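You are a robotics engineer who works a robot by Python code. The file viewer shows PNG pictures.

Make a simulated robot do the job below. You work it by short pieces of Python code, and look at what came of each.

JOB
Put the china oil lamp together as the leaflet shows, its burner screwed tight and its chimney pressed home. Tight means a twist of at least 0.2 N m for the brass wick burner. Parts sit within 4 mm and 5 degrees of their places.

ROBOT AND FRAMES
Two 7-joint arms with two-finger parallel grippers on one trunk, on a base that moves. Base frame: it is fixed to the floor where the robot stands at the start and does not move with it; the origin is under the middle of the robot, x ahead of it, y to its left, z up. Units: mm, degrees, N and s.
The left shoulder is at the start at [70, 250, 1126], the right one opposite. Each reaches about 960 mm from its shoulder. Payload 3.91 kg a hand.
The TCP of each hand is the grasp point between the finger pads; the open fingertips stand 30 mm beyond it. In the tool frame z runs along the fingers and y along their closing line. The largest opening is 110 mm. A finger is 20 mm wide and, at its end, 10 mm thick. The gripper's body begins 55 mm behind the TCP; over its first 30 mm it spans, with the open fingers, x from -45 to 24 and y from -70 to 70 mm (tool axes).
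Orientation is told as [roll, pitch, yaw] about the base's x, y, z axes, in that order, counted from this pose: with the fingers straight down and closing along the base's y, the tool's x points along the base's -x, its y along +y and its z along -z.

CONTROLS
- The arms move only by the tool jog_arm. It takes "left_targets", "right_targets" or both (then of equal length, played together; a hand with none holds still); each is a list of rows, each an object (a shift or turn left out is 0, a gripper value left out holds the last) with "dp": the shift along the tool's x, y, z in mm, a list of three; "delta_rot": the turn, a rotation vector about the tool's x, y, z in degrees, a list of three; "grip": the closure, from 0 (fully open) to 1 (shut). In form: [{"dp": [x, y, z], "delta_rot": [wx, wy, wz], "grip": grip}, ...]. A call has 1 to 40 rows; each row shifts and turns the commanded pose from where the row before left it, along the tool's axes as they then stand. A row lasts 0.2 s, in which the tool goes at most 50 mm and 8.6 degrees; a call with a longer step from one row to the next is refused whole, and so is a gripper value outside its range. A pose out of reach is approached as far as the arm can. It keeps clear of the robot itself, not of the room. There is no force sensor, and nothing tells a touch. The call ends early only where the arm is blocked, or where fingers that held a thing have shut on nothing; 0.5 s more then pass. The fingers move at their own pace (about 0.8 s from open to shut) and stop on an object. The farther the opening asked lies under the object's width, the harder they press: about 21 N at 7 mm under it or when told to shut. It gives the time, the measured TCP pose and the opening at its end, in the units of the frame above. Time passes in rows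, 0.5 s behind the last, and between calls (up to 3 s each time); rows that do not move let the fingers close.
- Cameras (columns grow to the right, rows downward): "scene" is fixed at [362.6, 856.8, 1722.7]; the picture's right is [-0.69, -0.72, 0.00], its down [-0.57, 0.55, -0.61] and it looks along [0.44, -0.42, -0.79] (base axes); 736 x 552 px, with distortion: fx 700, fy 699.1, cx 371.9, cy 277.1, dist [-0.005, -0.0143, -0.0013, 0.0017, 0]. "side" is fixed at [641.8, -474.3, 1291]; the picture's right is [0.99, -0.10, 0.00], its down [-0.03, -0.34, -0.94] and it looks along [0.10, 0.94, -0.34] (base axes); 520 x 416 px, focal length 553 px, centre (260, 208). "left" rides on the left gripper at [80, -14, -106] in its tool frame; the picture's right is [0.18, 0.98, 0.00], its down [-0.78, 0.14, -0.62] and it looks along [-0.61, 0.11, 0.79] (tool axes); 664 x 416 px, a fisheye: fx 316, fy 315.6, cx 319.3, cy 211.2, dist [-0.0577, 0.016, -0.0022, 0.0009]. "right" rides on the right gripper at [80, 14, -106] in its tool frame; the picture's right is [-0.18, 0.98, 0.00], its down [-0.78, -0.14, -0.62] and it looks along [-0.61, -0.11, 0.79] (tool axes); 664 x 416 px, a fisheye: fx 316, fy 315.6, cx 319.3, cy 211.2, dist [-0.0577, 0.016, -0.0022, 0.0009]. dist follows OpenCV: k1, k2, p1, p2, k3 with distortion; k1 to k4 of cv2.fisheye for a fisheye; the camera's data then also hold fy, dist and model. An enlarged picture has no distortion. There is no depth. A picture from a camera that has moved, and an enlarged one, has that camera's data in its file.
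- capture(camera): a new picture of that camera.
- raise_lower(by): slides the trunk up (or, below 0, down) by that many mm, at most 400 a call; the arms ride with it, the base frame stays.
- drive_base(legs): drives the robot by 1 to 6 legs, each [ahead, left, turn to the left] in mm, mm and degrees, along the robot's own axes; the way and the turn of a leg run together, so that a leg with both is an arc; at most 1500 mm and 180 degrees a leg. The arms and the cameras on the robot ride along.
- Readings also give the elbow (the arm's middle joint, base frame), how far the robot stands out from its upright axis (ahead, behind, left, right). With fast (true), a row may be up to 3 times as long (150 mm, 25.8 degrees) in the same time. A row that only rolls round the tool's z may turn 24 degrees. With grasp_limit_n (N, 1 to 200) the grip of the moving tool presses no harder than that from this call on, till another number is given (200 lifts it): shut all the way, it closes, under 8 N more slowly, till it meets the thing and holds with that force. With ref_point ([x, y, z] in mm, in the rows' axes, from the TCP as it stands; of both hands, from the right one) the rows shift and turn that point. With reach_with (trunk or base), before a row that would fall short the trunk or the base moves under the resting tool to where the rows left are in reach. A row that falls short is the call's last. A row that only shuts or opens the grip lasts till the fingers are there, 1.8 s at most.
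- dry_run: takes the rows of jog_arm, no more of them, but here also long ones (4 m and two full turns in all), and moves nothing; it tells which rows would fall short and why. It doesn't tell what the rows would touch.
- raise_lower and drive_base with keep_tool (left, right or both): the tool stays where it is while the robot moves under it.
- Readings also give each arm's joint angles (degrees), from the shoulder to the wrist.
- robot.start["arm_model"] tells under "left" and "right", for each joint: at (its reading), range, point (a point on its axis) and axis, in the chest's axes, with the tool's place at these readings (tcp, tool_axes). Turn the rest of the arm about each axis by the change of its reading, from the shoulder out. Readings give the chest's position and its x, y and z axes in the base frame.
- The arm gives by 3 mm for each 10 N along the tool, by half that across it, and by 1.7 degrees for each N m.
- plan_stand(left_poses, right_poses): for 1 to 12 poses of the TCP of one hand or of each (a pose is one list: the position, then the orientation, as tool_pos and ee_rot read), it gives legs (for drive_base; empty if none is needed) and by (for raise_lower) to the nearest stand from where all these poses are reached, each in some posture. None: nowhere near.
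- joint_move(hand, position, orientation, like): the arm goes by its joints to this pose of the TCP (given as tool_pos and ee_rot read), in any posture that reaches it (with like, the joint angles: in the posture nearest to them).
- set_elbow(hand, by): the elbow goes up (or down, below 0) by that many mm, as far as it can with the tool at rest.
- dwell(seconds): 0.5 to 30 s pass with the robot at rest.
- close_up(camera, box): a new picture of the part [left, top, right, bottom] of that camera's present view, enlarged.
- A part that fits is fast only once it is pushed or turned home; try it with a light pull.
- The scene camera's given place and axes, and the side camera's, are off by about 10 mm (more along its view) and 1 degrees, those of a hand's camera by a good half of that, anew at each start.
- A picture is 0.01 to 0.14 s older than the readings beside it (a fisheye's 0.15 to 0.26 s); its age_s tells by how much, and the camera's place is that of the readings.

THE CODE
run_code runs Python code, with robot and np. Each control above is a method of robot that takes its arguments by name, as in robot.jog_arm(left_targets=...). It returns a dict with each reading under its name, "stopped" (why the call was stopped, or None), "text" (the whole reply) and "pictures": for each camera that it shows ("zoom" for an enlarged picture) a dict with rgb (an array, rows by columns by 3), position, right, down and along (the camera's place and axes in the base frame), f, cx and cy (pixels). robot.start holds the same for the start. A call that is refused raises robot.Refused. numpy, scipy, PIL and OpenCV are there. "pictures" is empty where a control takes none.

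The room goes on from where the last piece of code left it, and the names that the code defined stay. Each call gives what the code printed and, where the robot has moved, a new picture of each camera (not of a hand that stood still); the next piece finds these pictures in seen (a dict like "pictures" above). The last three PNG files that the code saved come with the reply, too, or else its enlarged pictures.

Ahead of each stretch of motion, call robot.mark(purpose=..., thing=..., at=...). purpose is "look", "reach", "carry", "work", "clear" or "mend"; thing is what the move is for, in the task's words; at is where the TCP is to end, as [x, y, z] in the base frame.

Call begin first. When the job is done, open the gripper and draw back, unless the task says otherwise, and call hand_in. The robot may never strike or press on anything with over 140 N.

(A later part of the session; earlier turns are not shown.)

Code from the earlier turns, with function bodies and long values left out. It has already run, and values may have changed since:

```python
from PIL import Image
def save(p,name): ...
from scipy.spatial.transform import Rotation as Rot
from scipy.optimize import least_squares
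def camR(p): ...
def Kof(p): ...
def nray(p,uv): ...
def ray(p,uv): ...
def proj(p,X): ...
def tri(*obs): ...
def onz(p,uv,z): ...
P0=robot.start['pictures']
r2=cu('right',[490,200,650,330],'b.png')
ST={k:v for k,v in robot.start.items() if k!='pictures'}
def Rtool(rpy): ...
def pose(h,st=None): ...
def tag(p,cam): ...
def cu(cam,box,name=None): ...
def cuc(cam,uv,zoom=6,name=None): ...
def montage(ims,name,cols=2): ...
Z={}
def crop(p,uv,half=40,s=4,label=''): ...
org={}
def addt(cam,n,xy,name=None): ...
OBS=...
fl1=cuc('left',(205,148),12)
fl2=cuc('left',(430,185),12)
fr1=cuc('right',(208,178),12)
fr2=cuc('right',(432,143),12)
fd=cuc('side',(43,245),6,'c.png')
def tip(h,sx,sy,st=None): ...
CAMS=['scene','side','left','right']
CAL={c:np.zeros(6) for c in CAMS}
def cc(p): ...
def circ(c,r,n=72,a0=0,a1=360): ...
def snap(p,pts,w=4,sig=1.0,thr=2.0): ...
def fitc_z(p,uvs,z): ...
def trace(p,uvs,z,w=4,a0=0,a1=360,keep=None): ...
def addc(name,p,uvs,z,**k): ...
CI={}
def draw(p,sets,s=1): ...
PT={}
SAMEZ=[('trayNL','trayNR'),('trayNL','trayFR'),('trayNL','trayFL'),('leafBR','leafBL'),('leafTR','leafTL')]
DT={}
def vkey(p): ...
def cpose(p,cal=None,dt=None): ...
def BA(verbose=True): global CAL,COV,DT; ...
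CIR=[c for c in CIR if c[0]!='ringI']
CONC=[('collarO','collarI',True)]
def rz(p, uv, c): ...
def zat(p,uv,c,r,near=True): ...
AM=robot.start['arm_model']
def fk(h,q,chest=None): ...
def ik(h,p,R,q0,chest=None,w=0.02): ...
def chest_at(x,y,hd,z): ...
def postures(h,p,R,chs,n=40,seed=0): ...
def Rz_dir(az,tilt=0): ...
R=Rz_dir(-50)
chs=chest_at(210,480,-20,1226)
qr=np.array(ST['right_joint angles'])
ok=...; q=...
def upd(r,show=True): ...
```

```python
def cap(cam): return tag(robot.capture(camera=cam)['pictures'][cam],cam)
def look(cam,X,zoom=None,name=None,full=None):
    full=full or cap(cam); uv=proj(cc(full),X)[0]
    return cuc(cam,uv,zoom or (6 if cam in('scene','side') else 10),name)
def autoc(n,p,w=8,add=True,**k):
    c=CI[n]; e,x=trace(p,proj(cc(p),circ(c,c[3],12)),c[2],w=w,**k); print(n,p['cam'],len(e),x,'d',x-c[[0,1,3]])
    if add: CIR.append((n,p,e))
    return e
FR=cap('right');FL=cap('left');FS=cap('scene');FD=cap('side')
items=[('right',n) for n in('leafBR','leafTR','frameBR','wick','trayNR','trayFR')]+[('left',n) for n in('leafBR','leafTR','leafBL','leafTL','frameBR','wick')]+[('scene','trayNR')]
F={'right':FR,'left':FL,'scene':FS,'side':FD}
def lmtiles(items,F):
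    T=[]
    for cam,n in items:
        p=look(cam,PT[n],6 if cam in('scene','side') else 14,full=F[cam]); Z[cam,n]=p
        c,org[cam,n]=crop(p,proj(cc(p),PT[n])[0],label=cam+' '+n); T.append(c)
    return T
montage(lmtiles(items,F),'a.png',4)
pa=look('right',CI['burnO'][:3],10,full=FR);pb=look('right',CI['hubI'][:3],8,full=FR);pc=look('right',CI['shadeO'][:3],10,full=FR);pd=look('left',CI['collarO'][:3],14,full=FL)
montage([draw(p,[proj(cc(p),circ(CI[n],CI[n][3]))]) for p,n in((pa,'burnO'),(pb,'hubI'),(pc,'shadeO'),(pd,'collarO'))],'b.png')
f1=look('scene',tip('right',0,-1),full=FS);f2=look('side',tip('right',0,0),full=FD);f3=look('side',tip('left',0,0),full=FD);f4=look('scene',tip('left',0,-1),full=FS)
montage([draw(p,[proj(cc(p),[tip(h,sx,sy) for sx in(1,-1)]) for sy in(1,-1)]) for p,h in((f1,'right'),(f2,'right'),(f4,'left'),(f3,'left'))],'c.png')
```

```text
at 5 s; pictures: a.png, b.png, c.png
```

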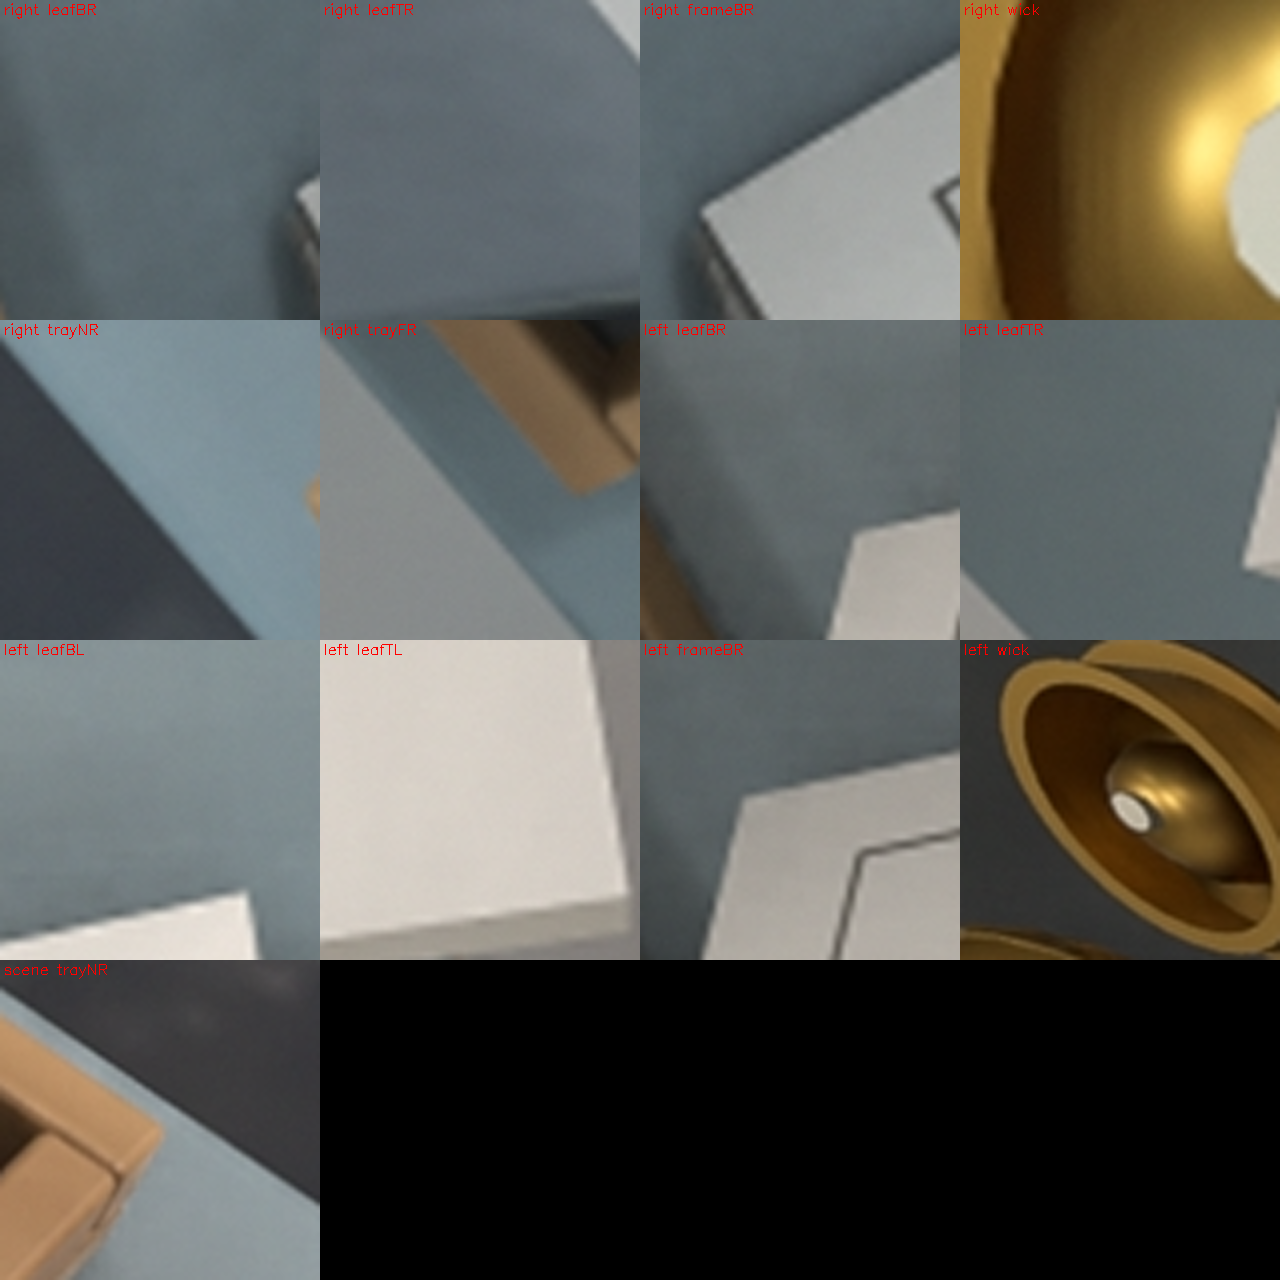

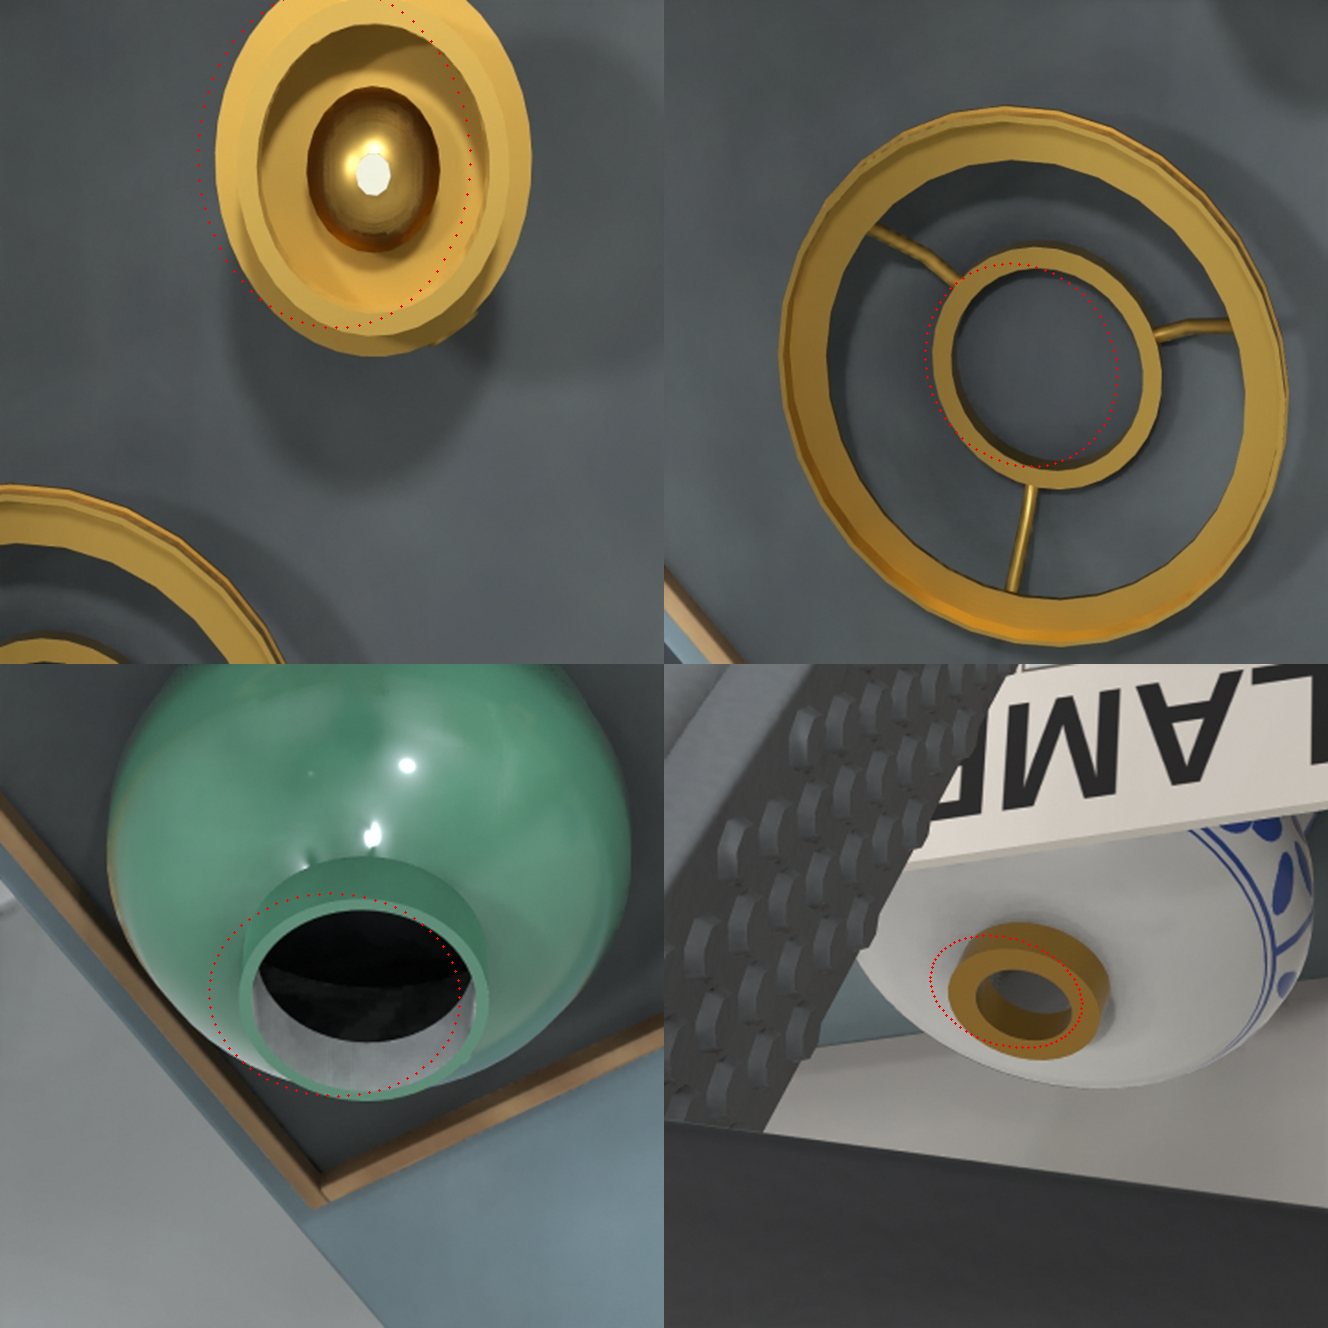

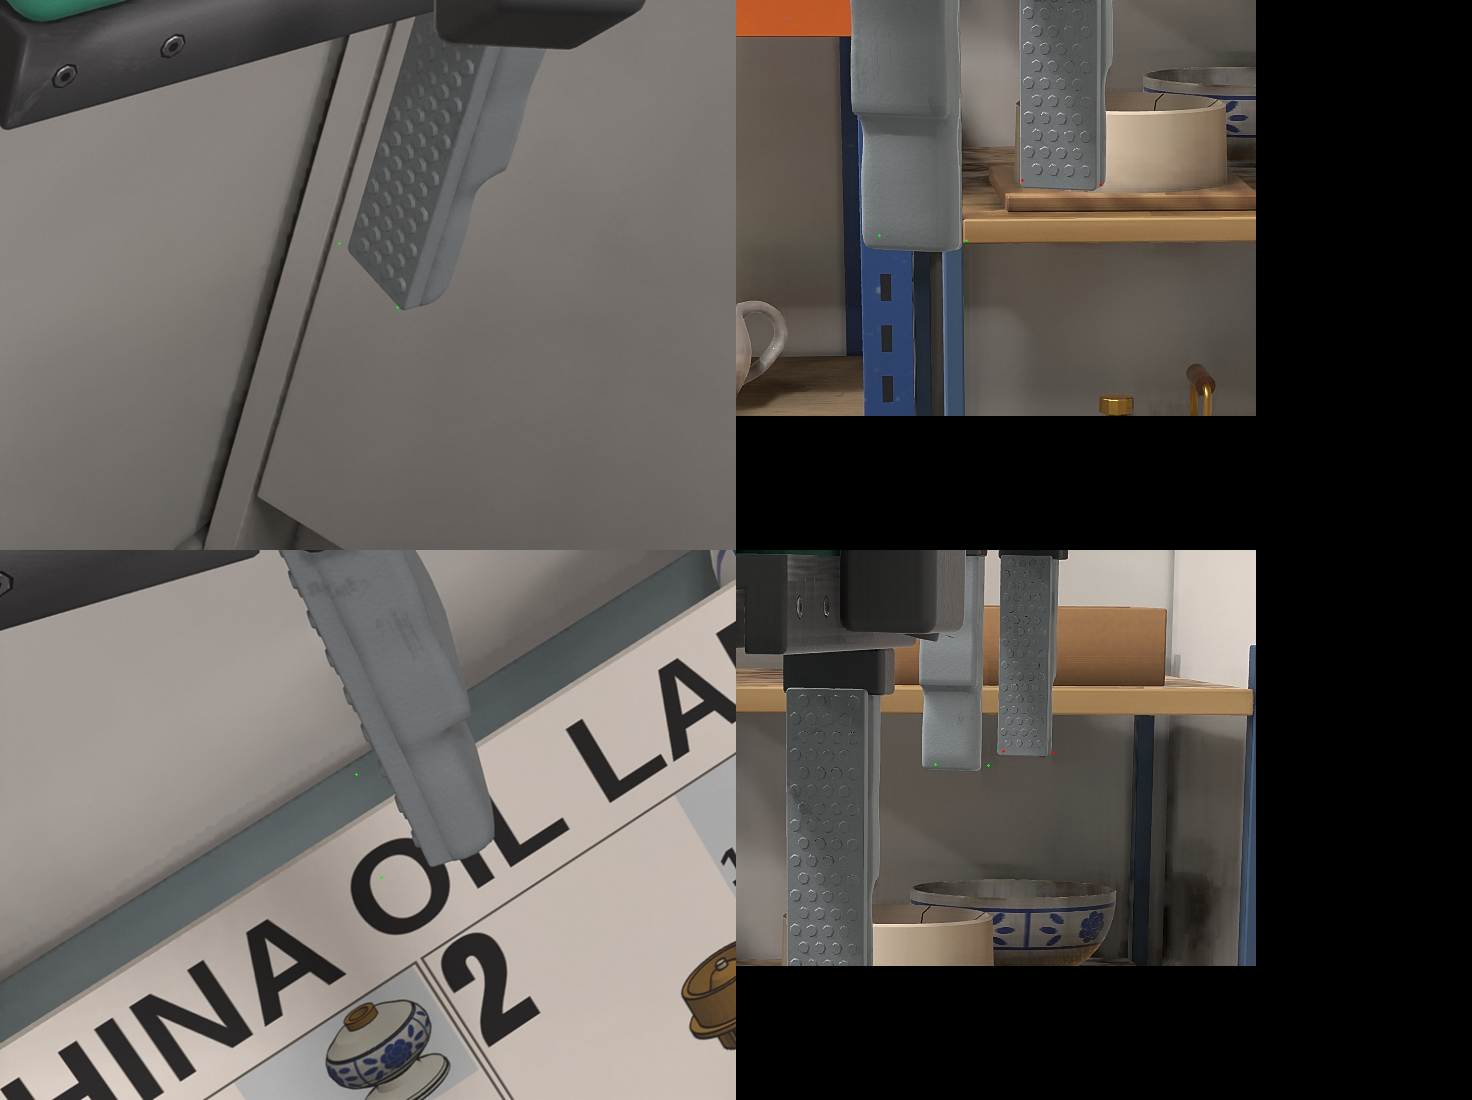

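```python
addt('right','frameBR',(700,212),'leafBR');addt('right','frameBR',(937,194));addt('right','trayNR',(304,494));addt('right','trayFR',(580,497))
addt('left','leafBR',(854,533));addt('left','leafTR',(1242,567));addt('left','leafBL',(247,891));addt('left','leafTL',(629,895));addt('left','frameBR',(862,855));addt('left','wick',(1131,812));addt('scene','trayNR',(165,1131))
OBS.append(('wick',pa,(373.5,174.5)))
addc('hubI',pb,[(287,360),(375,268),(479,375),(392,471)],818)
addc('shadeO',pc,[(239,335),(360,234),(490,335),(365,437)],893.4)
addc('collarO',pd,[(284,330),(345,284),(436,352),(375,396)],919.3)
addc('collarI',pd,[(312,333),(352,305),(408,348),(368,377)],919.3)
TIPS=[] # pic,uv,toolpose,opening,sx,sy,stand
st0=robot.start
for p,uv,h,sx,sy in [(fl1,(446,263),'left',1,-1),(fl1,(455,535),'left',-1,-1),(fl2,(279,246),'left',1,1),(fl2,(167,481),'left',-1,1),
  (fr1,(383,249),'right',1,-1),(fr1,(490,482),'right',-1,-1),(fr2,(191,275),'right',1,1),(fr2,(179,548),'right',-1,1),
  (fd,(303,92),'right',1,1),(fd,(428,91),'right',-1,1)]:
    TIPS.append((p,uv,pose(h,st0),st0[h+'_opening'],sx,sy,0))
def addtip(p,uv,h,sx,sy): TIPS.append((p,uv,pose(h),ST[h+'_opening'],sx,sy,1))
addtip(f1,(348,251),'right',-1,-1);addtip(f1,(403,310),'right',1,-1)
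addtip(f2,(1020-736,187),'right',1,1);addtip(f2,(1097-736,191),'right',-1,1)
addtip(f3,(998-736,755-550),'left',1,1);addtip(f3,(1048-736,756-550),'left',-1,1)
addtip(f4,(429,867-550),'left',1,-1)
K0={vkey(P0['left']),vkey(P0['right'])}
EX=np.array([0,0,0,10,0,30.])
def BA(verbose=True):
    pn=sorted({n for n,_,_ in OBS}); cn=sorted({n for n,_,_ in CIR})
    vk=sorted({vkey(p) for _,p,_ in OBS+CIR if vkey(p)})
    for n in pn:
        if n not in PT: PT[n]=tri(*[(cc(p),uv) for m,p,uv in OBS if m==n])[0]
    ro=[nray(p,uv)[0] for n,p,uv in OBS]; rf=[nray(t[0],t[1])[0] for t in TIPS]; rc=[nray(p,e) for n,p,e in CIR]
    for _,p,_ in OBS+CIR: p['_k']=vkey(p); p['_g']=(p['cam'],)+tuple(p['position'])+tuple(p['along'])
    x0=np.concatenate([CAL[c] for c in CAMS]+[EX]+[PT[n] for n in pn]+[CI[n] for n in cn]+[DT.get(k,np.zeros(6)) for k in vk])
    def un(x):
        cal={c:x[6*i:6*i+6] for i,c in enumerate(CAMS)}; k=30
        pt={n:x[k+3*i:k+3*i+3] for i,n in enumerate(pn)}; k+=3*len(pn)
        ci={n:x[k+4*i:k+4*i+4] for i,n in enumerate(cn)}; k+=4*len(cn)
        return cal,pt,ci,{n:x[k+6*i:k+6*i+6] for i,n in enumerate(vk)},x[24:30]
    def f(x,lab=None):
        cal,pt,ci,dt,ex=un(x); r=[]; Rs=Rot.from_euler('z',ex[2],degrees=True).as_matrix(); ts=np.r_[ex[:2],0]; memo={}
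        def cp(p):
            if p['_g'] not in memo:
                o,R=cpose(p,cal,dt); memo[p['_g']]=(Rs@o+ts,Rs@R) if p['_k'] in K0 else (o,R)
            return memo[p['_g']]
        def add(l,v):
            r.append(np.atleast_1d(v))
            if lab is not None: lab.append((l,np.atleast_1d(v)))
        for c in CAMS: add('prior'+c,cal[c]/(np.array([6,6,10,.6,.6,.6])*(1 if c in('scene','side') else .6)))
        add('ex',(ex-[0,0,0,10,0,30])/[5,5,.3,.5,.5,.5])
        for k in vk: add('dt',dt[k]/np.array([.5,.5,.5,.1,.1,.1]))
        for (n,p,uv),d in zip(OBS,ro):
            o,R=cp(p); v=pt[n]-o; D=R@d; add(n+' '+p['cam'],(v-D*(D@v))/(0.8 if n.startswith('tray') else 0.15+np.linalg.norm(v)*2e-4))
        for (p,uv,(t,Rt),op,sx,sy,stand),d in zip(TIPS,rf):
            o,R=cpose(p,cal,{}); X=t+Rt@np.array([ex[3]*sx,sy*(op/2+ex[4]),ex[5]]); hand='tool' in p
            if not hand and stand==0: X=Rs@X+ts
            v=X-o;D=R@d; add('tip '+p['cam'],(v-D*(D@v))/(0.3 if hand else 0.8))
        for (n,p,e),d in zip(CIR,rc):
            o,R=cp(p); D=d@R.T; c=ci[n]; P=o+D*((c[2]-o[2])/D[:,2])[:,None]
            add(n+' '+p['cam'],(np.linalg.norm(P[:,:2]-c[:2],axis=1)-c[3])/(0.2*np.sqrt(max(len(e)/6,1))))
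        for a,b in SAMEZ: add('z',(pt[a][2]-pt[b][2])/0.4)
        for a,b,zz in CONC: add('conc',(ci[a]-ci[b])[:3 if zz else 2]/0.1)
        return np.concatenate(r)
    s=least_squares(f,x0,loss='soft_l1',f_scale=2.0,x_scale='jac',max_nfev=40); cal,pt,ci,dt,ex=un(s.x)
    CAL.update(cal);PT.update(pt);CI.update(ci);DT.update(dt);EX[:]=ex
    sd=un(np.sqrt(np.diag(np.linalg.inv(s.jac.T@s.jac))))
    lab=[];f(s.x,lab); print('cost',s.cost,[(l,round(float(np.linalg.norm(v)),1)) for l,v in lab if np.linalg.norm(v)>2.5])
    if verbose:
        for c in CAMS: print(c,CAL[c],sd[0][c])
        print('ex',EX,sd[4])
        for n in ('leafTR','leafBR','trayNL'): print(n,PT[n],sd[1][n])
        for k in vk: print(k[0],np.array(k[1:]),DT[k])
    for n in cn: print(n,CI[n],sd[2][n])
import time;t0=time.time();BA();print(time.time()-t0)
```

```text
hubI right 72 [692.65 227.54  24.84]
shadeO right 68 [888.78 182.7   27.79]
collarO left 70 [1072.49  557.03   17.87]
collarI left 72 [1072.51  557.03   11.34]
cost 39.8671542308914 [('priorright', 2.7), ('dt', 3.2)]
scene [-10.86  -0.12  -1.08   0.18  -0.18  -0.95] [1.24 1.1  1.09 0.07 0.08 0.06]
side [-0.31 -6.3  -1.    0.41  0.34 -0.47] [1.2  0.86 1.71 0.04 0.06 0.06]
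left [-1.32  0.84 -5.6  -0.43  0.3  -0.49] [0.4  0.47 0.77 0.1  0.11 0.08]
right [ 3.04  3.48 -9.79 -0.58  0.19 -0.  ] [0.37 0.48 0.7  0.11 0.1  0.08]
ex [-0.09  1.85 -0.01  9.75  0.84 30.16] [0.8  1.54 0.1  0.12 0.22 0.5 ]
leafTR [ 929.06  451.51 1065.79] [0.53 0.58 0.71]
leafBR [779.45 448.69 806.31] [0.61 0.61 0.89]
trayNL [524.66 428.68 814.36] [0.75 0.87 0.94]
left [ 433.9  522.2 1160. ] [ 0.04  0.05  0.13 -0.01 -0.03  0.02]
left [ 799.7  829.3 1259. ] [-1.05 -0.12 -0.15  0.05 -0.   -0.04]
right [ 500.5    1.9 1125.6] [-0.03 -0.06  0.08  0.08 -0.08 -0.01]
right [ 683.5  315.1 1226. ] [-1.07 -1.01  0.06 -0.08  0.1  -0.01]
burnO [625.47 350.74 890.73  23.9 ] [0.55 0.65 0.75 0.06]
collarI [1072.53  558.38  918.76   11.32] [0.71 0.59 0.86 0.04]
collarO [1072.53  558.37  918.73   17.92] [0.71 0.59 0.86 0.05]
hubI [689.84 224.88 816.84  24.99] [0.65 0.79 0.83 0.06]
shadeO [887.   179.82 892.73  27.95] [0.7  0.83 0.81 0.06]
1.6730103492736816
at 5 s; pictures: none, as the robot has not moved
```

```python
CMD={h:pose(h) for h in('left','right')}
def Ry(yaw): return Rtool([0,0,yaw])
from scipy.spatial.transform import Slerp
from scipy.ndimage import gaussian_filter1d
def path(h,wps,v=35,w=7,blend=25,n=None,acc=3,start=None):
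    """wps: list of (pos,R or None). Smooth, eased list of poses."""
    p0,Ra=start or CMD[h]; P=[np.array(p0,float)];Rs=[Ra]
    for p,R in wps: P.append(np.array(p,float)); Rs.append(Rs[-1] if R is None else R)
    seg=[max(np.linalg.norm(P[i+1]-P[i]),np.degrees(Rot.from_matrix(Rs[i].T@Rs[i+1]).magnitude())*v/w,1e-3) for i in range(len(P)-1)]
    s=np.r_[0,np.cumsum(seg)]; L=s[-1]; u=np.linspace(0,L,801); P=np.array(P)
    X=np.stack([np.interp(u,s,P[:,k]) for k in range(3)],1)
    if len(P)>2 and blend:
        Xe=np.r_[2*X[0]-X[:0:-1],X,2*X[-1]-X[-2::-1]]; X=gaussian_filter1d(Xe,blend/L*800,axis=0)[800:1601]
    def prof(n):
        k=np.arange(n)+.5; return np.minimum(1,np.minimum(k,n-k)/acc)
    if n is None:
        n=1
        while L/prof(n).sum()>v: n+=1
    uu=np.clip(np.cumsum(prof(n))/prof(n).sum()*L,0,L); sl=Slerp(s,Rot.from_matrix(Rs))
    out=[(np.array([np.interp(a,u,X[:,k]) for k in range(3)]),sl(a).as_matrix()) for a in uu]
    out[-1]=(P[-1],Rs[-1]); return out
def rows(h,poses,grip=None):
    p,R=CMD[h]; out=[]
    for i,(q,S) in enumerate(poses):
        r={'dp':(R.T@(q-p)).tolist(),'delta_rot':np.degrees(Rot.from_matrix(R.T@S).as_rotvec()).tolist()}
        if grip and i in grip: r['grip']=float(grip[i])
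        out.append(r); p,R=q,S
    return out
def G(op): return float(np.clip(1-op/110,0,1))
def err(h):
    p,R=pose(h); return p-CMD[h][0],np.degrees(Rot.from_matrix(R@CMD[h][1].T).as_rotvec())
def rep(h): print(h,ST[h+'_tool_pos'],ST[h+'_ee_rot'],'open',ST[h+'_opening'],'err',*err(h),'q',ST[h+'_joint angles'],'elbow',ST[h+'_elbow'])
def go(left=None,right=None,lg=None,rg=None,**k):
    a={}
    if left: a['left_targets']=rows('left',left,lg)
    if right: a['right_targets']=rows('right',right,rg)
    r=upd(robot.jog_arm(**a,**k),False)
    for h,ps in(('left',left),('right',right)):
        if ps: CMD[h]=ps[-1]; rep(h)
    print('t',ST['time_s'],'chest z',ST['chest position'][2],'stopped',r['stopped'])
    if r['stopped']: print(r['text']); raise RuntimeError('stopped')
    return r
q0=np.array(ST['left_joint angles'])
for tgt in ([1062,558,1160],[1000,570,1220]):
  for like in ([100,25,-120,45,113,-80,30],[95,45,-100,50,105,-85,35]):
    q1,e=ik('left',np.array(tgt,float),Ry(0),np.array(like,float)); print(tgt,q1.round(),e)
    for a in np.linspace(0,1,6):
        t,R,pts=fk('left',q0+(q1-q0)*a); print('  ',t.round(),R[:,2],pts[3].round())
print(robot.dry_run(left_targets=rows('left',path('left',[([1072,558,1200],Ry(0)),([1072,558,940],None)])))['text'])
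```

```text
[1062, 558, 1160] [ 111.   29. -119.   47.  115.  -90.   34.] 0.0012737975448642185
   [ 796.  829. 1261.] [-0. -0. -1.] [ 498. 1040. 1385.]
   [ 834.  891. 1162.] [-0.07 -0.34 -0.94] [ 503. 1071. 1267.]
   [ 888.  838. 1054.] [-0.19 -0.53 -0.83] [ 568. 1038. 1177.]
   [ 946.  717. 1004.] [-0.31 -0.51 -0.8 ] [ 662.  957. 1158.]
   [1001.  608. 1033.] [-0.28 -0.31 -0.91] [ 734.  852. 1222.]
   [1062.  558. 1160.] [-0.  0. -1.] [ 744.  748. 1344.]
[1062, 558, 1160] [ 105.   31. -102.   47.  102.  -95.   36.] 0.002405279736304379
   [ 796.  829. 1261.] [-0. -0. -1.] [ 498. 1040. 1385.]
   [ 837.  899. 1176.] [-0.04 -0.29 -0.96] [ 502. 1070. 1270.]
   [ 894.  863. 1075.] [-0.13 -0.47 -0.87] [ 563. 1042. 1180.]
   [ 957.  753. 1024.] [-0.23 -0.47 -0.85] [ 653.  965. 1153.]
   [1013.  635. 1049.] [-0.22 -0.29 -0.93] [ 729.  863. 1202.]
   [1062.  558. 1160.] [-0. -0. -1.] [ 752.  757. 1311.]
[1000, 570, 1220] [ 120.   36. -119.   64.  116.  -92.   42.] 0.004594385510395591
   [ 796.  829. 1261.] [-0. -0. -1.] [ 498. 1040. 1385.]
   [ 821.  880. 1179.] [-0.06 -0.31 -0.95] [ 497. 1072. 1276.]
   [ 868.  825. 1098.] [-0.17 -0.49 -0.85] [ 558. 1046. 1195.]
   [ 919.  710. 1073.] [-0.27 -0.48 -0.83] [ 648.  978. 1185.]
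   [ 960.  608. 1111.] [-0.25 -0.29 -0.92] [ 714.  890. 1258.]
   [1000.  570. 1220.] [-0.  0. -1.] [ 715.  806. 1386.]
[1000, 570, 1220] [ 111.   39. -100.   64.  103. -100.   45.] 0.002637086683769839
   [ 796.  829. 1261.] [-0. -0. -1.] [ 498. 1040. 1385.]
   [ 822.  888. 1192.] [-0.03 -0.26 -0.96] [ 496. 1071. 1281.]
   [ 870.  852. 1116.] [-0.11 -0.43 -0.9 ] [ 551. 1050. 1198.]
   [ 925.  750. 1089.] [-0.2  -0.43 -0.88] [ 636.  987. 1176.]
   [ 969.  641. 1123.] [-0.19 -0.27 -0.94] [ 709.  902. 1229.]
   [1000.  570. 1220.] [-0. -0. -1.] [ 731.  814. 1340.]
left hand would fall short: row 12, 13, 14, 17, 18, 19, 20, 21 (row 12: joint 1, 2 at its end (1 is at the shoulder); short by 4.0 mm and 0.0 degrees; another posture of the arm reaches the last pose; with reach_with the robot looks for a place from which the rows are in reach)
at 5 s; pictures: scene, side
```

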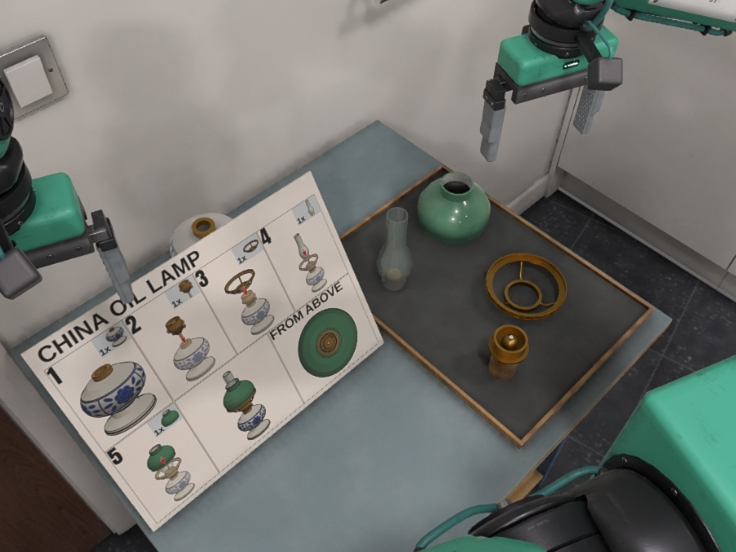

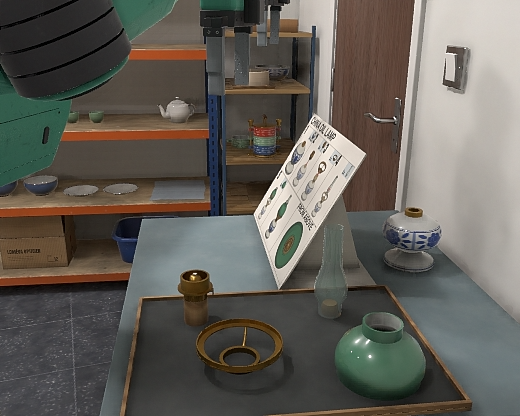

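```python
res=[]
for f in (0.1,0.2,0.35,0.5,0.7):
  for z in (1200,1240):
    tgt=np.array([800,829,z])+f*np.array([272,-271,0])
    for like in ([40,80,-40,90,100,-105,35],[60,70,-60,80,100,-105,35],[80,60,-80,70,100,-100,35],[100,60,-100,70,105,-95,35],[125,60,-120,70,110,-90,35]):
        q1,e=ik('left',tgt,Ry(-20+20*f),np.array(like,float))
        tr=np.array([fk('left',q0+(q1-q0)*a)[0] for a in np.linspace(0,1,21)])
        print(tgt.round(),q1.round(),round(e,1),'minz',tr[:,2].min().round(),'elbow',fk('left',q1)[2][3].round())
```

```text
[ 827.  802. 1200.] [  87.   79.  -62.  105.   97. -115.   29.] 0.0 minz 1184.0 elbow [ 584. 1032. 1231.]
[ 827.  802. 1200.] [  87.   79.  -62.  105.   97. -115.   29.] 0.0 minz 1184.0 elbow [ 584. 1032. 1231.]
[ 827.  802. 1200.] [  94.   80.  -69.  105.   97. -114.   29.] 0.0 minz 1181.0 elbow [ 581. 1034. 1239.]
[ 827.  802. 1200.] [ 113.   80.  -91.  105.  100. -110.   28.] 0.0 minz 1172.0 elbow [ 573. 1038. 1260.]
[ 827.  802. 1200.] [ 135.   80. -116.  105.  102. -106.   27.] 0.0 minz 1160.0 elbow [ 564. 1040. 1284.]
[ 827.  802. 1240.] [ 115.   78.  -88.  102.  101. -115.   28.] 0.0 minz 1193.0 elbow [ 583. 1030. 1270.]
[ 827.  802. 1240.] [ 115.   78.  -88.  102.  101. -115.   28.] 0.0 minz 1193.0 elbow [ 583. 1030. 1270.]
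[ 827.  802. 1240.] [ 115.   78.  -88.  102.  101. -115.   28.] 0.0 minz 1193.0 elbow [ 583. 1030. 1270.]
[ 827.  802. 1240.] [ 117.   78.  -89.  102.  102. -115.   28.] 0.0 minz 1192.0 elbow [ 582. 1030. 1271.]
[ 827.  802. 1240.] [ 138.   77. -115.  102.  105. -110.   27.] 0.0 minz 1178.0 elbow [ 569. 1034. 1300.]
[ 854.  775. 1200.] [  89.   74.  -63.  101.   95. -115.   32.] 0.0 minz 1175.0 elbow [ 615. 1010. 1232.]
[ 854.  775. 1200.] [  89.   74.  -63.  101.   95. -115.   32.] 0.0 minz 1175.0 elbow [ 615. 1010. 1232.]
[ 854.  775. 1200.] [  95.   75.  -71.  101.   96. -113.   32.] 0.0 minz 1172.0 elbow [ 611. 1012. 1243.]
[ 854.  775. 1200.] [ 113.   75.  -93.  101.  100. -108.   31.] 0.0 minz 1162.0 elbow [ 600. 1018. 1273.]
[ 854.  775. 1200.] [ 134.   74. -118.  101.  104. -102.   30.] 0.0 minz 1148.0 elbow [ 588. 1019. 1309.]
[ 854.  775. 1240.] [ 108.   73.  -81.   98.   99. -115.   31.] 0.0 minz 1186.0 elbow [ 614. 1007. 1271.]
[ 854.  775. 1240.] [ 108.   73.  -81.   98.   99. -115.   31.] 0.0 minz 1186.0 elbow [ 614. 1007. 1271.]
[ 854.  775. 1240.] [ 108.   73.  -81.   98.   99. -115.   31.] 0.0 minz 1186.0 elbow [ 614. 1007. 1271.]
[ 854.  775. 1240.] [ 116.   73.  -91.   98.  101. -112.   31.] 0.0 minz 1181.0 elbow [ 607. 1010. 1285.]
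[ 854.  775. 1240.] [ 137.   72. -117.   98.  106. -106.   29.] 0.0 minz 1165.0 elbow [ 591. 1013. 1324.]
[ 895.  734. 1200.] [  90.   66.  -65.   94.   91. -115.   35.] 0.0 minz 1160.0 elbow [ 657.  971. 1233.]
[ 895.  734. 1200.] [  90.   66.  -65.   94.   91. -115.   35.] 0.0 minz 1160.0 elbow [ 657.  971. 1233.]
[ 895.  734. 1200.] [  96.   67.  -73.   94.   94. -112.   35.] 0.0 minz 1156.0 elbow [ 652.  976. 1250.]
[ 895.  734. 1200.] [ 113.   67.  -95.   94.  100. -105.   34.] 0.0 minz 1145.0 elbow [ 639.  982. 1290.]
[ 895.  734. 1200.] [ 131.   65. -120.   94.  107.  -97.   32.] 0.0 minz 1130.0 elbow [ 623.  981. 1339.]
[ 895.  734. 1240.] [ 103.   65.  -76.   91.   96. -115.   35.] 0.0 minz 1173.0 elbow [ 656.  968. 1272.]
[ 895.  734. 1240.] [ 103.   65.  -76.   91.   96. -115.   35.] 0.0 minz 1173.0 elbow [ 656.  968. 1272.]
[ 895.  734. 1240.] [ 103.   65.  -76.   91.   96. -115.   35.] 0.0 minz 1173.0 elbow [ 656.  968. 1272.]
[ 895.  734. 1240.] [ 116.   66.  -94.   91.  101. -109.   34.] 0.0 minz 1163.0 elbow [ 643.  975. 1305.]
[ 895.  734. 1240.] [ 134.   63. -119.   91.  109. -101.   32.] 0.0 minz 1146.0 elbow [ 624.  975. 1354.]
[ 936.  694. 1200.] [  90.   57.  -65.   85.   88. -115.   37.] 0.0 minz 1144.0 elbow [ 693.  926. 1234.]
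[ 936.  694. 1200.] [  90.   57.  -65.   85.   88. -115.   37.] 0.0 minz 1144.0 elbow [ 693.  926. 1234.]
[ 936.  694. 1200.] [  97.   59.  -76.   85.   92. -111.   37.] 0.0 minz 1139.0 elbow [ 686.  934. 1259.]
[ 936.  694. 1200.] [ 112.   59.  -97.   85.  100. -103.   36.] 0.0 minz 1127.0 elbow [ 673.  940. 1305.]
[ 936.  694. 1200.] [ 127.   57. -120.   85.  109.  -94.   34.] 0.0 minz 1110.0 elbow [ 657.  936. 1359.]
[ 936.  694. 1240.] [ 100.   57.  -74.   82.   93. -115.   37.] 0.0 minz 1156.0 elbow [ 692.  924. 1273.]
[ 936.  694. 1240.] [ 100.   57.  -74.   82.   93. -115.   37.] 0.0 minz 1156.0 elbow [ 692.  924. 1273.]
[ 936.  694. 1240.] [ 101.   57.  -75.   82.   93. -115.   37.] 0.0 minz 1156.0 elbow [ 691.  924. 1275.]
[ 936.  694. 1240.] [ 115.   58.  -96.   82.  101. -107.   36.] 0.0 minz 1143.0 elbow [ 675.  932. 1321.]
[ 936.  694. 1240.] [ 130.   55. -119.   82.  111.  -98.   33.] 0.0 minz 1126.0 elbow [ 656.  929. 1374.]
[ 990.  639. 1200.] [  90.   46.  -64.   71.   81. -115.   37.] 0.0 minz 1119.0 elbow [ 732.  856. 1236.]
[ 990.  639. 1200.] [  90.   46.  -64.   71.   81. -115.   37.] 0.0 minz 1119.0 elbow [ 732.  856. 1237.]
[ 990.  639. 1200.] [  99.   48.  -79.   71.   90. -108.   38.] 0.0 minz 1111.0 elbow [ 724.  869. 1273.]
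[ 990.  639. 1200.] [ 110.   48.  -98.   71.  100. -100.   37.] 0.0 minz 1099.0 elbow [ 712.  874. 1319.]
[ 990.  639. 1200.] [ 121.   46. -119.   71.  112.  -92.   35.] 0.0 minz 1081.0 elbow [ 698.  866. 1370.]
[ 990.  639. 1240.] [  98.   45.  -71.   68.   86. -115.   37.] 0.0 minz 1131.0 elbow [ 731.  853. 1275.]
[ 990.  639. 1240.] [  98.   45.  -71.   68.   86. -115.   37.] 0.0 minz 1131.0 elbow [ 731.  853. 1275.]
[ 990.  639. 1240.] [ 102.   46.  -79.   68.   91. -112.   37.] 0.0 minz 1126.0 elbow [ 725.  859. 1293.]
[ 990.  639. 1240.] [ 113.   46.  -98.   68.  101. -104.   36.] 0.0 minz 1113.0 elbow [ 711.  865. 1337.]
[ 990.  639. 1240.] [ 124.   44. -118.   68.  113.  -96.   33.] 0.0 minz 1095.0 elbow [ 695.  859. 1385.]
at 5 s; pictures: none, as the robot has not moved
```

```python
robot.mark(purpose='reach',thing='china oil lamp base',at=[1072,558,940])
upd(robot.joint_move(hand='left',position=[854,775,1200],orientation=[0,0,-16],like=[116,75,-97,101,100,-107,31]))
CMD['left']=(np.array([854,775,1200.]),Ry(-16)); rep('left')
print(robot.dry_run(left_targets=rows('left',path('left',[([1066,562,1180],Ry(0)),([1072,558,940],None)])))['text'])
```

```text
time_s: 10.8
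left_tool_pos: [853.6, 774.5, 1200.5]
left_ee_rot: [0.0, -0.1, -15.7]
left_opening: 110.0
left_joint angles: [112.5, 75.7, -91.5, 101.8, 99.7, -108.4, 31.7]
left_elbow: [600.4, 1020.1, 1272.2]
right_tool_pos: [683.6, 315.2, 1225.7]
right_ee_rot: [-0.1, 0.2, -20.1]
right_opening: 109.8
right_joint angles: [98.3, 16.6, -70.8, 99.4, -78.1, 109.7, -93.8]
right_elbow: [519.1, 4.0, 1292.8]
trunk travel left (down, up): [-661.0, 279.0]
robot x, y, heading: [212.0, 488.4, -20.3]
stands out: [556.0, 290.0, 704.0, 415.0]
chest position: [218.1, 485.3, 1225.1]
chest axes: [[0.9399, -0.3414, -0.0036], [0.3414, 0.9399, -0.0017], [0.004, 0.0004, 1.0]]
left [853.6, 774.5, 1200.5] [0.0, -0.1, -15.7] open 110.0 err [-0.4 -0.5  0.5] [-0.03 -0.1   0.3 ] q [112.5, 75.7, -91.5, 101.8, 99.7, -108.4, 31.7] elbow [600.4, 1020.1, 1272.2]
every row is in reach
at 11 s; pictures: scene, left, side
```

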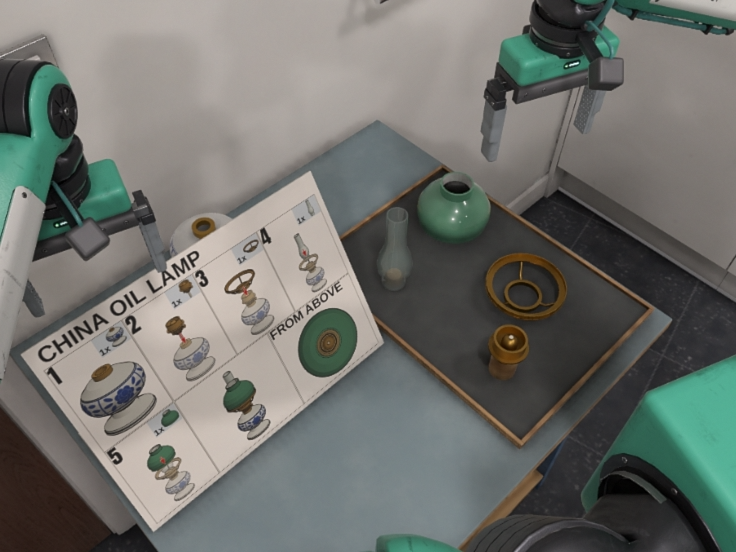

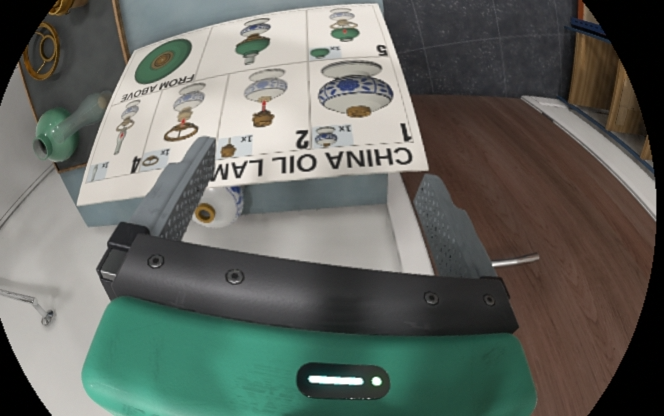

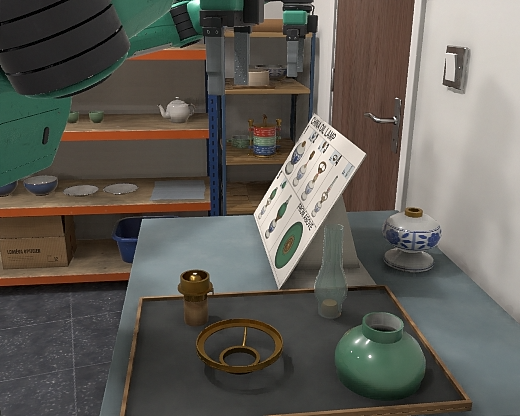

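```python
p=look('left',CI['collarO'][:3],14); autoc('collarO',p,w=6); autoc('collarI',p,w=6)
c=CI['collarO']
ps=path('left',[([1066,563,1175],Ry(0)),([c[0],c[1],1040],None)],v=38,blend=35)
go(left=ps,lg={2:G(56)})
p=look('left',c[:3],6); e=autoc('collarO',p,w=12); e2=autoc('collarI',p,w=12)
Image.fromarray(draw(p,[e,e2])).save('a.png')
cu('side',[280,40,500,280],'b.png');
```

```text
collarO left 67 [1072.9   558.07   17.9 ] d [ 0.37 -0.3  -0.02]
collarI left 72 [1072.89  558.06   11.37] d [ 0.36 -0.32  0.05]
left [1072.1, 558.5, 1040.9] [0.0, 0.2, 0.0] open 55.8 err [-0.43  0.13  0.9 ] [0.  0.2 0. ] q [93.0, 32.5, -95.6, 49.5, 94.5, -88.5, 36.8] elbow [759.3, 762.1, 1240.9]
t 14.3 chest z 1225.4 stopped None
collarO left 72 [1072.15  557.46   17.91] d [-0.37 -0.92 -0.01]
collarI left 71 [1072.15  557.45   11.39] d [-0.38 -0.92  0.06]
at 14 s; pictures: scene, left, side, a.png, b.png
```

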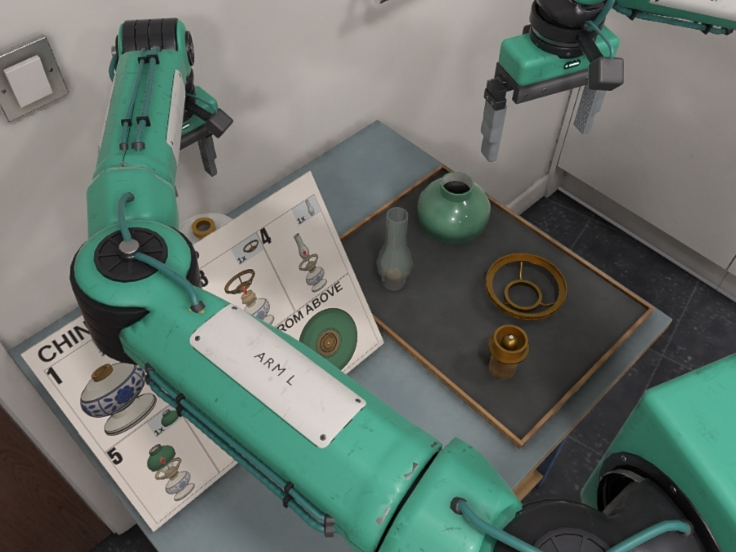

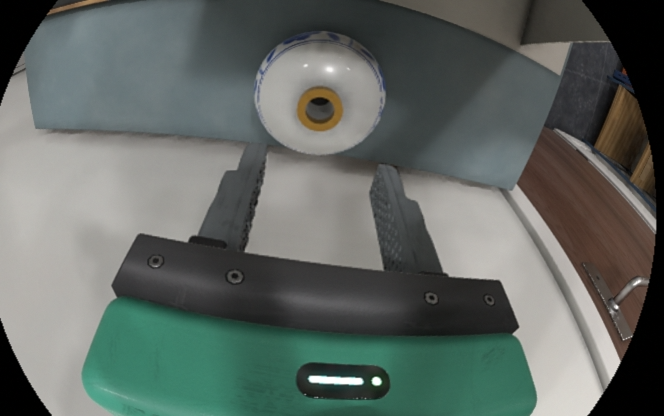

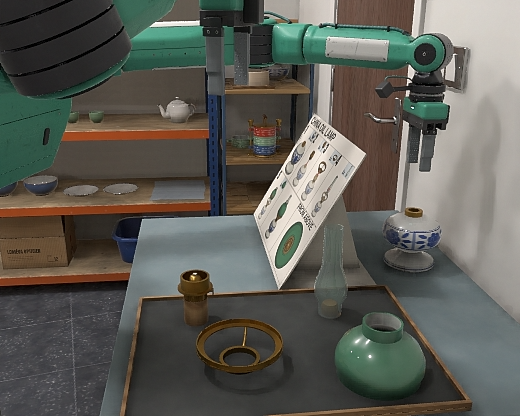

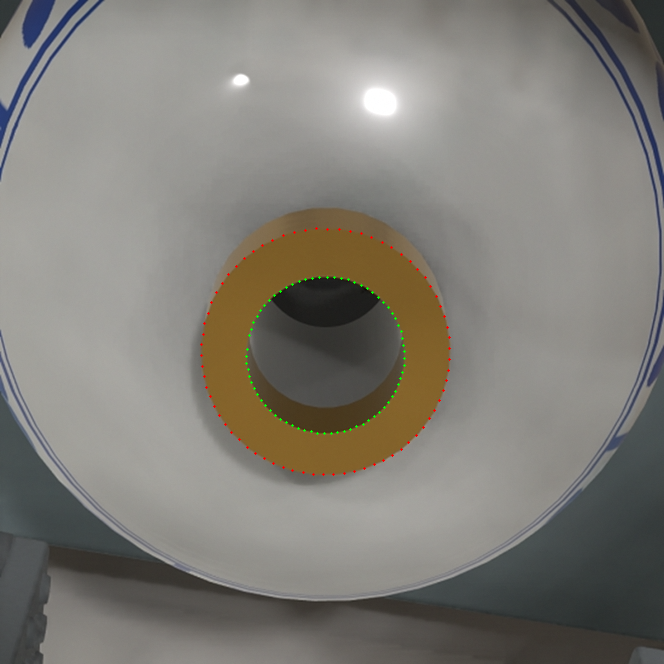

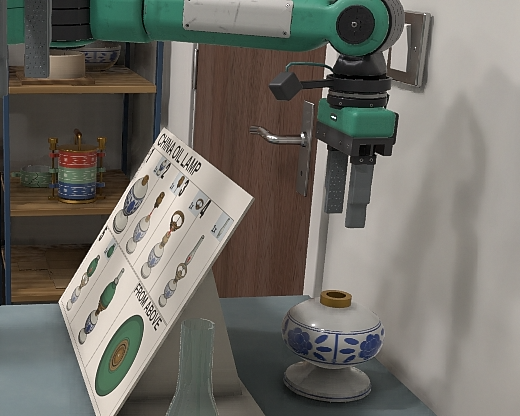

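```python
BA(False); c=CI['collarO']; e=err('left')[0]
go(left=path('left',[(np.array([c[0],c[1],c[2]-9.8+30.8])-e,None)],v=22))
a=look('side',c[:3],6); b=look('left',c[:3],3); autoc('collarO',b,w=10); autoc('collarI',b,w=10)
Image.fromarray(draw(a,[proj(cc(a),[tip('left',sx,sy) for sx in(1,-1)]) for sy in(1,-1)],2)).save('a.png'); save(b,'b.png')
```

```text
cost 41.612696789421186 [('priorright', 2.7), ('dt', 3.6)]
burnO [625.36 350.57 890.77  23.89] [0.47 0.57 0.7  0.06]
collarI [1072.4   557.92  918.8    11.34] [0.5  0.43 0.8  0.04]
collarO [1072.4   557.91  918.77   17.91] [0.5  0.43 0.8  0.04]
hubI [689.64 224.66 816.92  24.99] [0.54 0.65 0.77 0.05]
shadeO [886.74 179.5  892.8   27.95] [0.56 0.65 0.76 0.06]
left [1073.7, 557.4, 939.1] [0.0, 0.2, 0.1] open 55.8 err [ 0.87 -0.39  0.23] [-0.   0.2  0.1] q [85.0, 30.9, -96.6, 46.3, 93.2, -80.3, 35.5] elbow [757.4, 754.6, 1192.2]
t 16.3 chest z 1226.3 stopped None
collarO left 72 [1073.09  557.82   17.7 ] d [ 0.69 -0.09 -0.21]
collarI left 72 [1073.08  557.83   11.25] d [ 0.68 -0.09 -0.09]
at 16 s; pictures: scene, left, side, a.png, b.png
```

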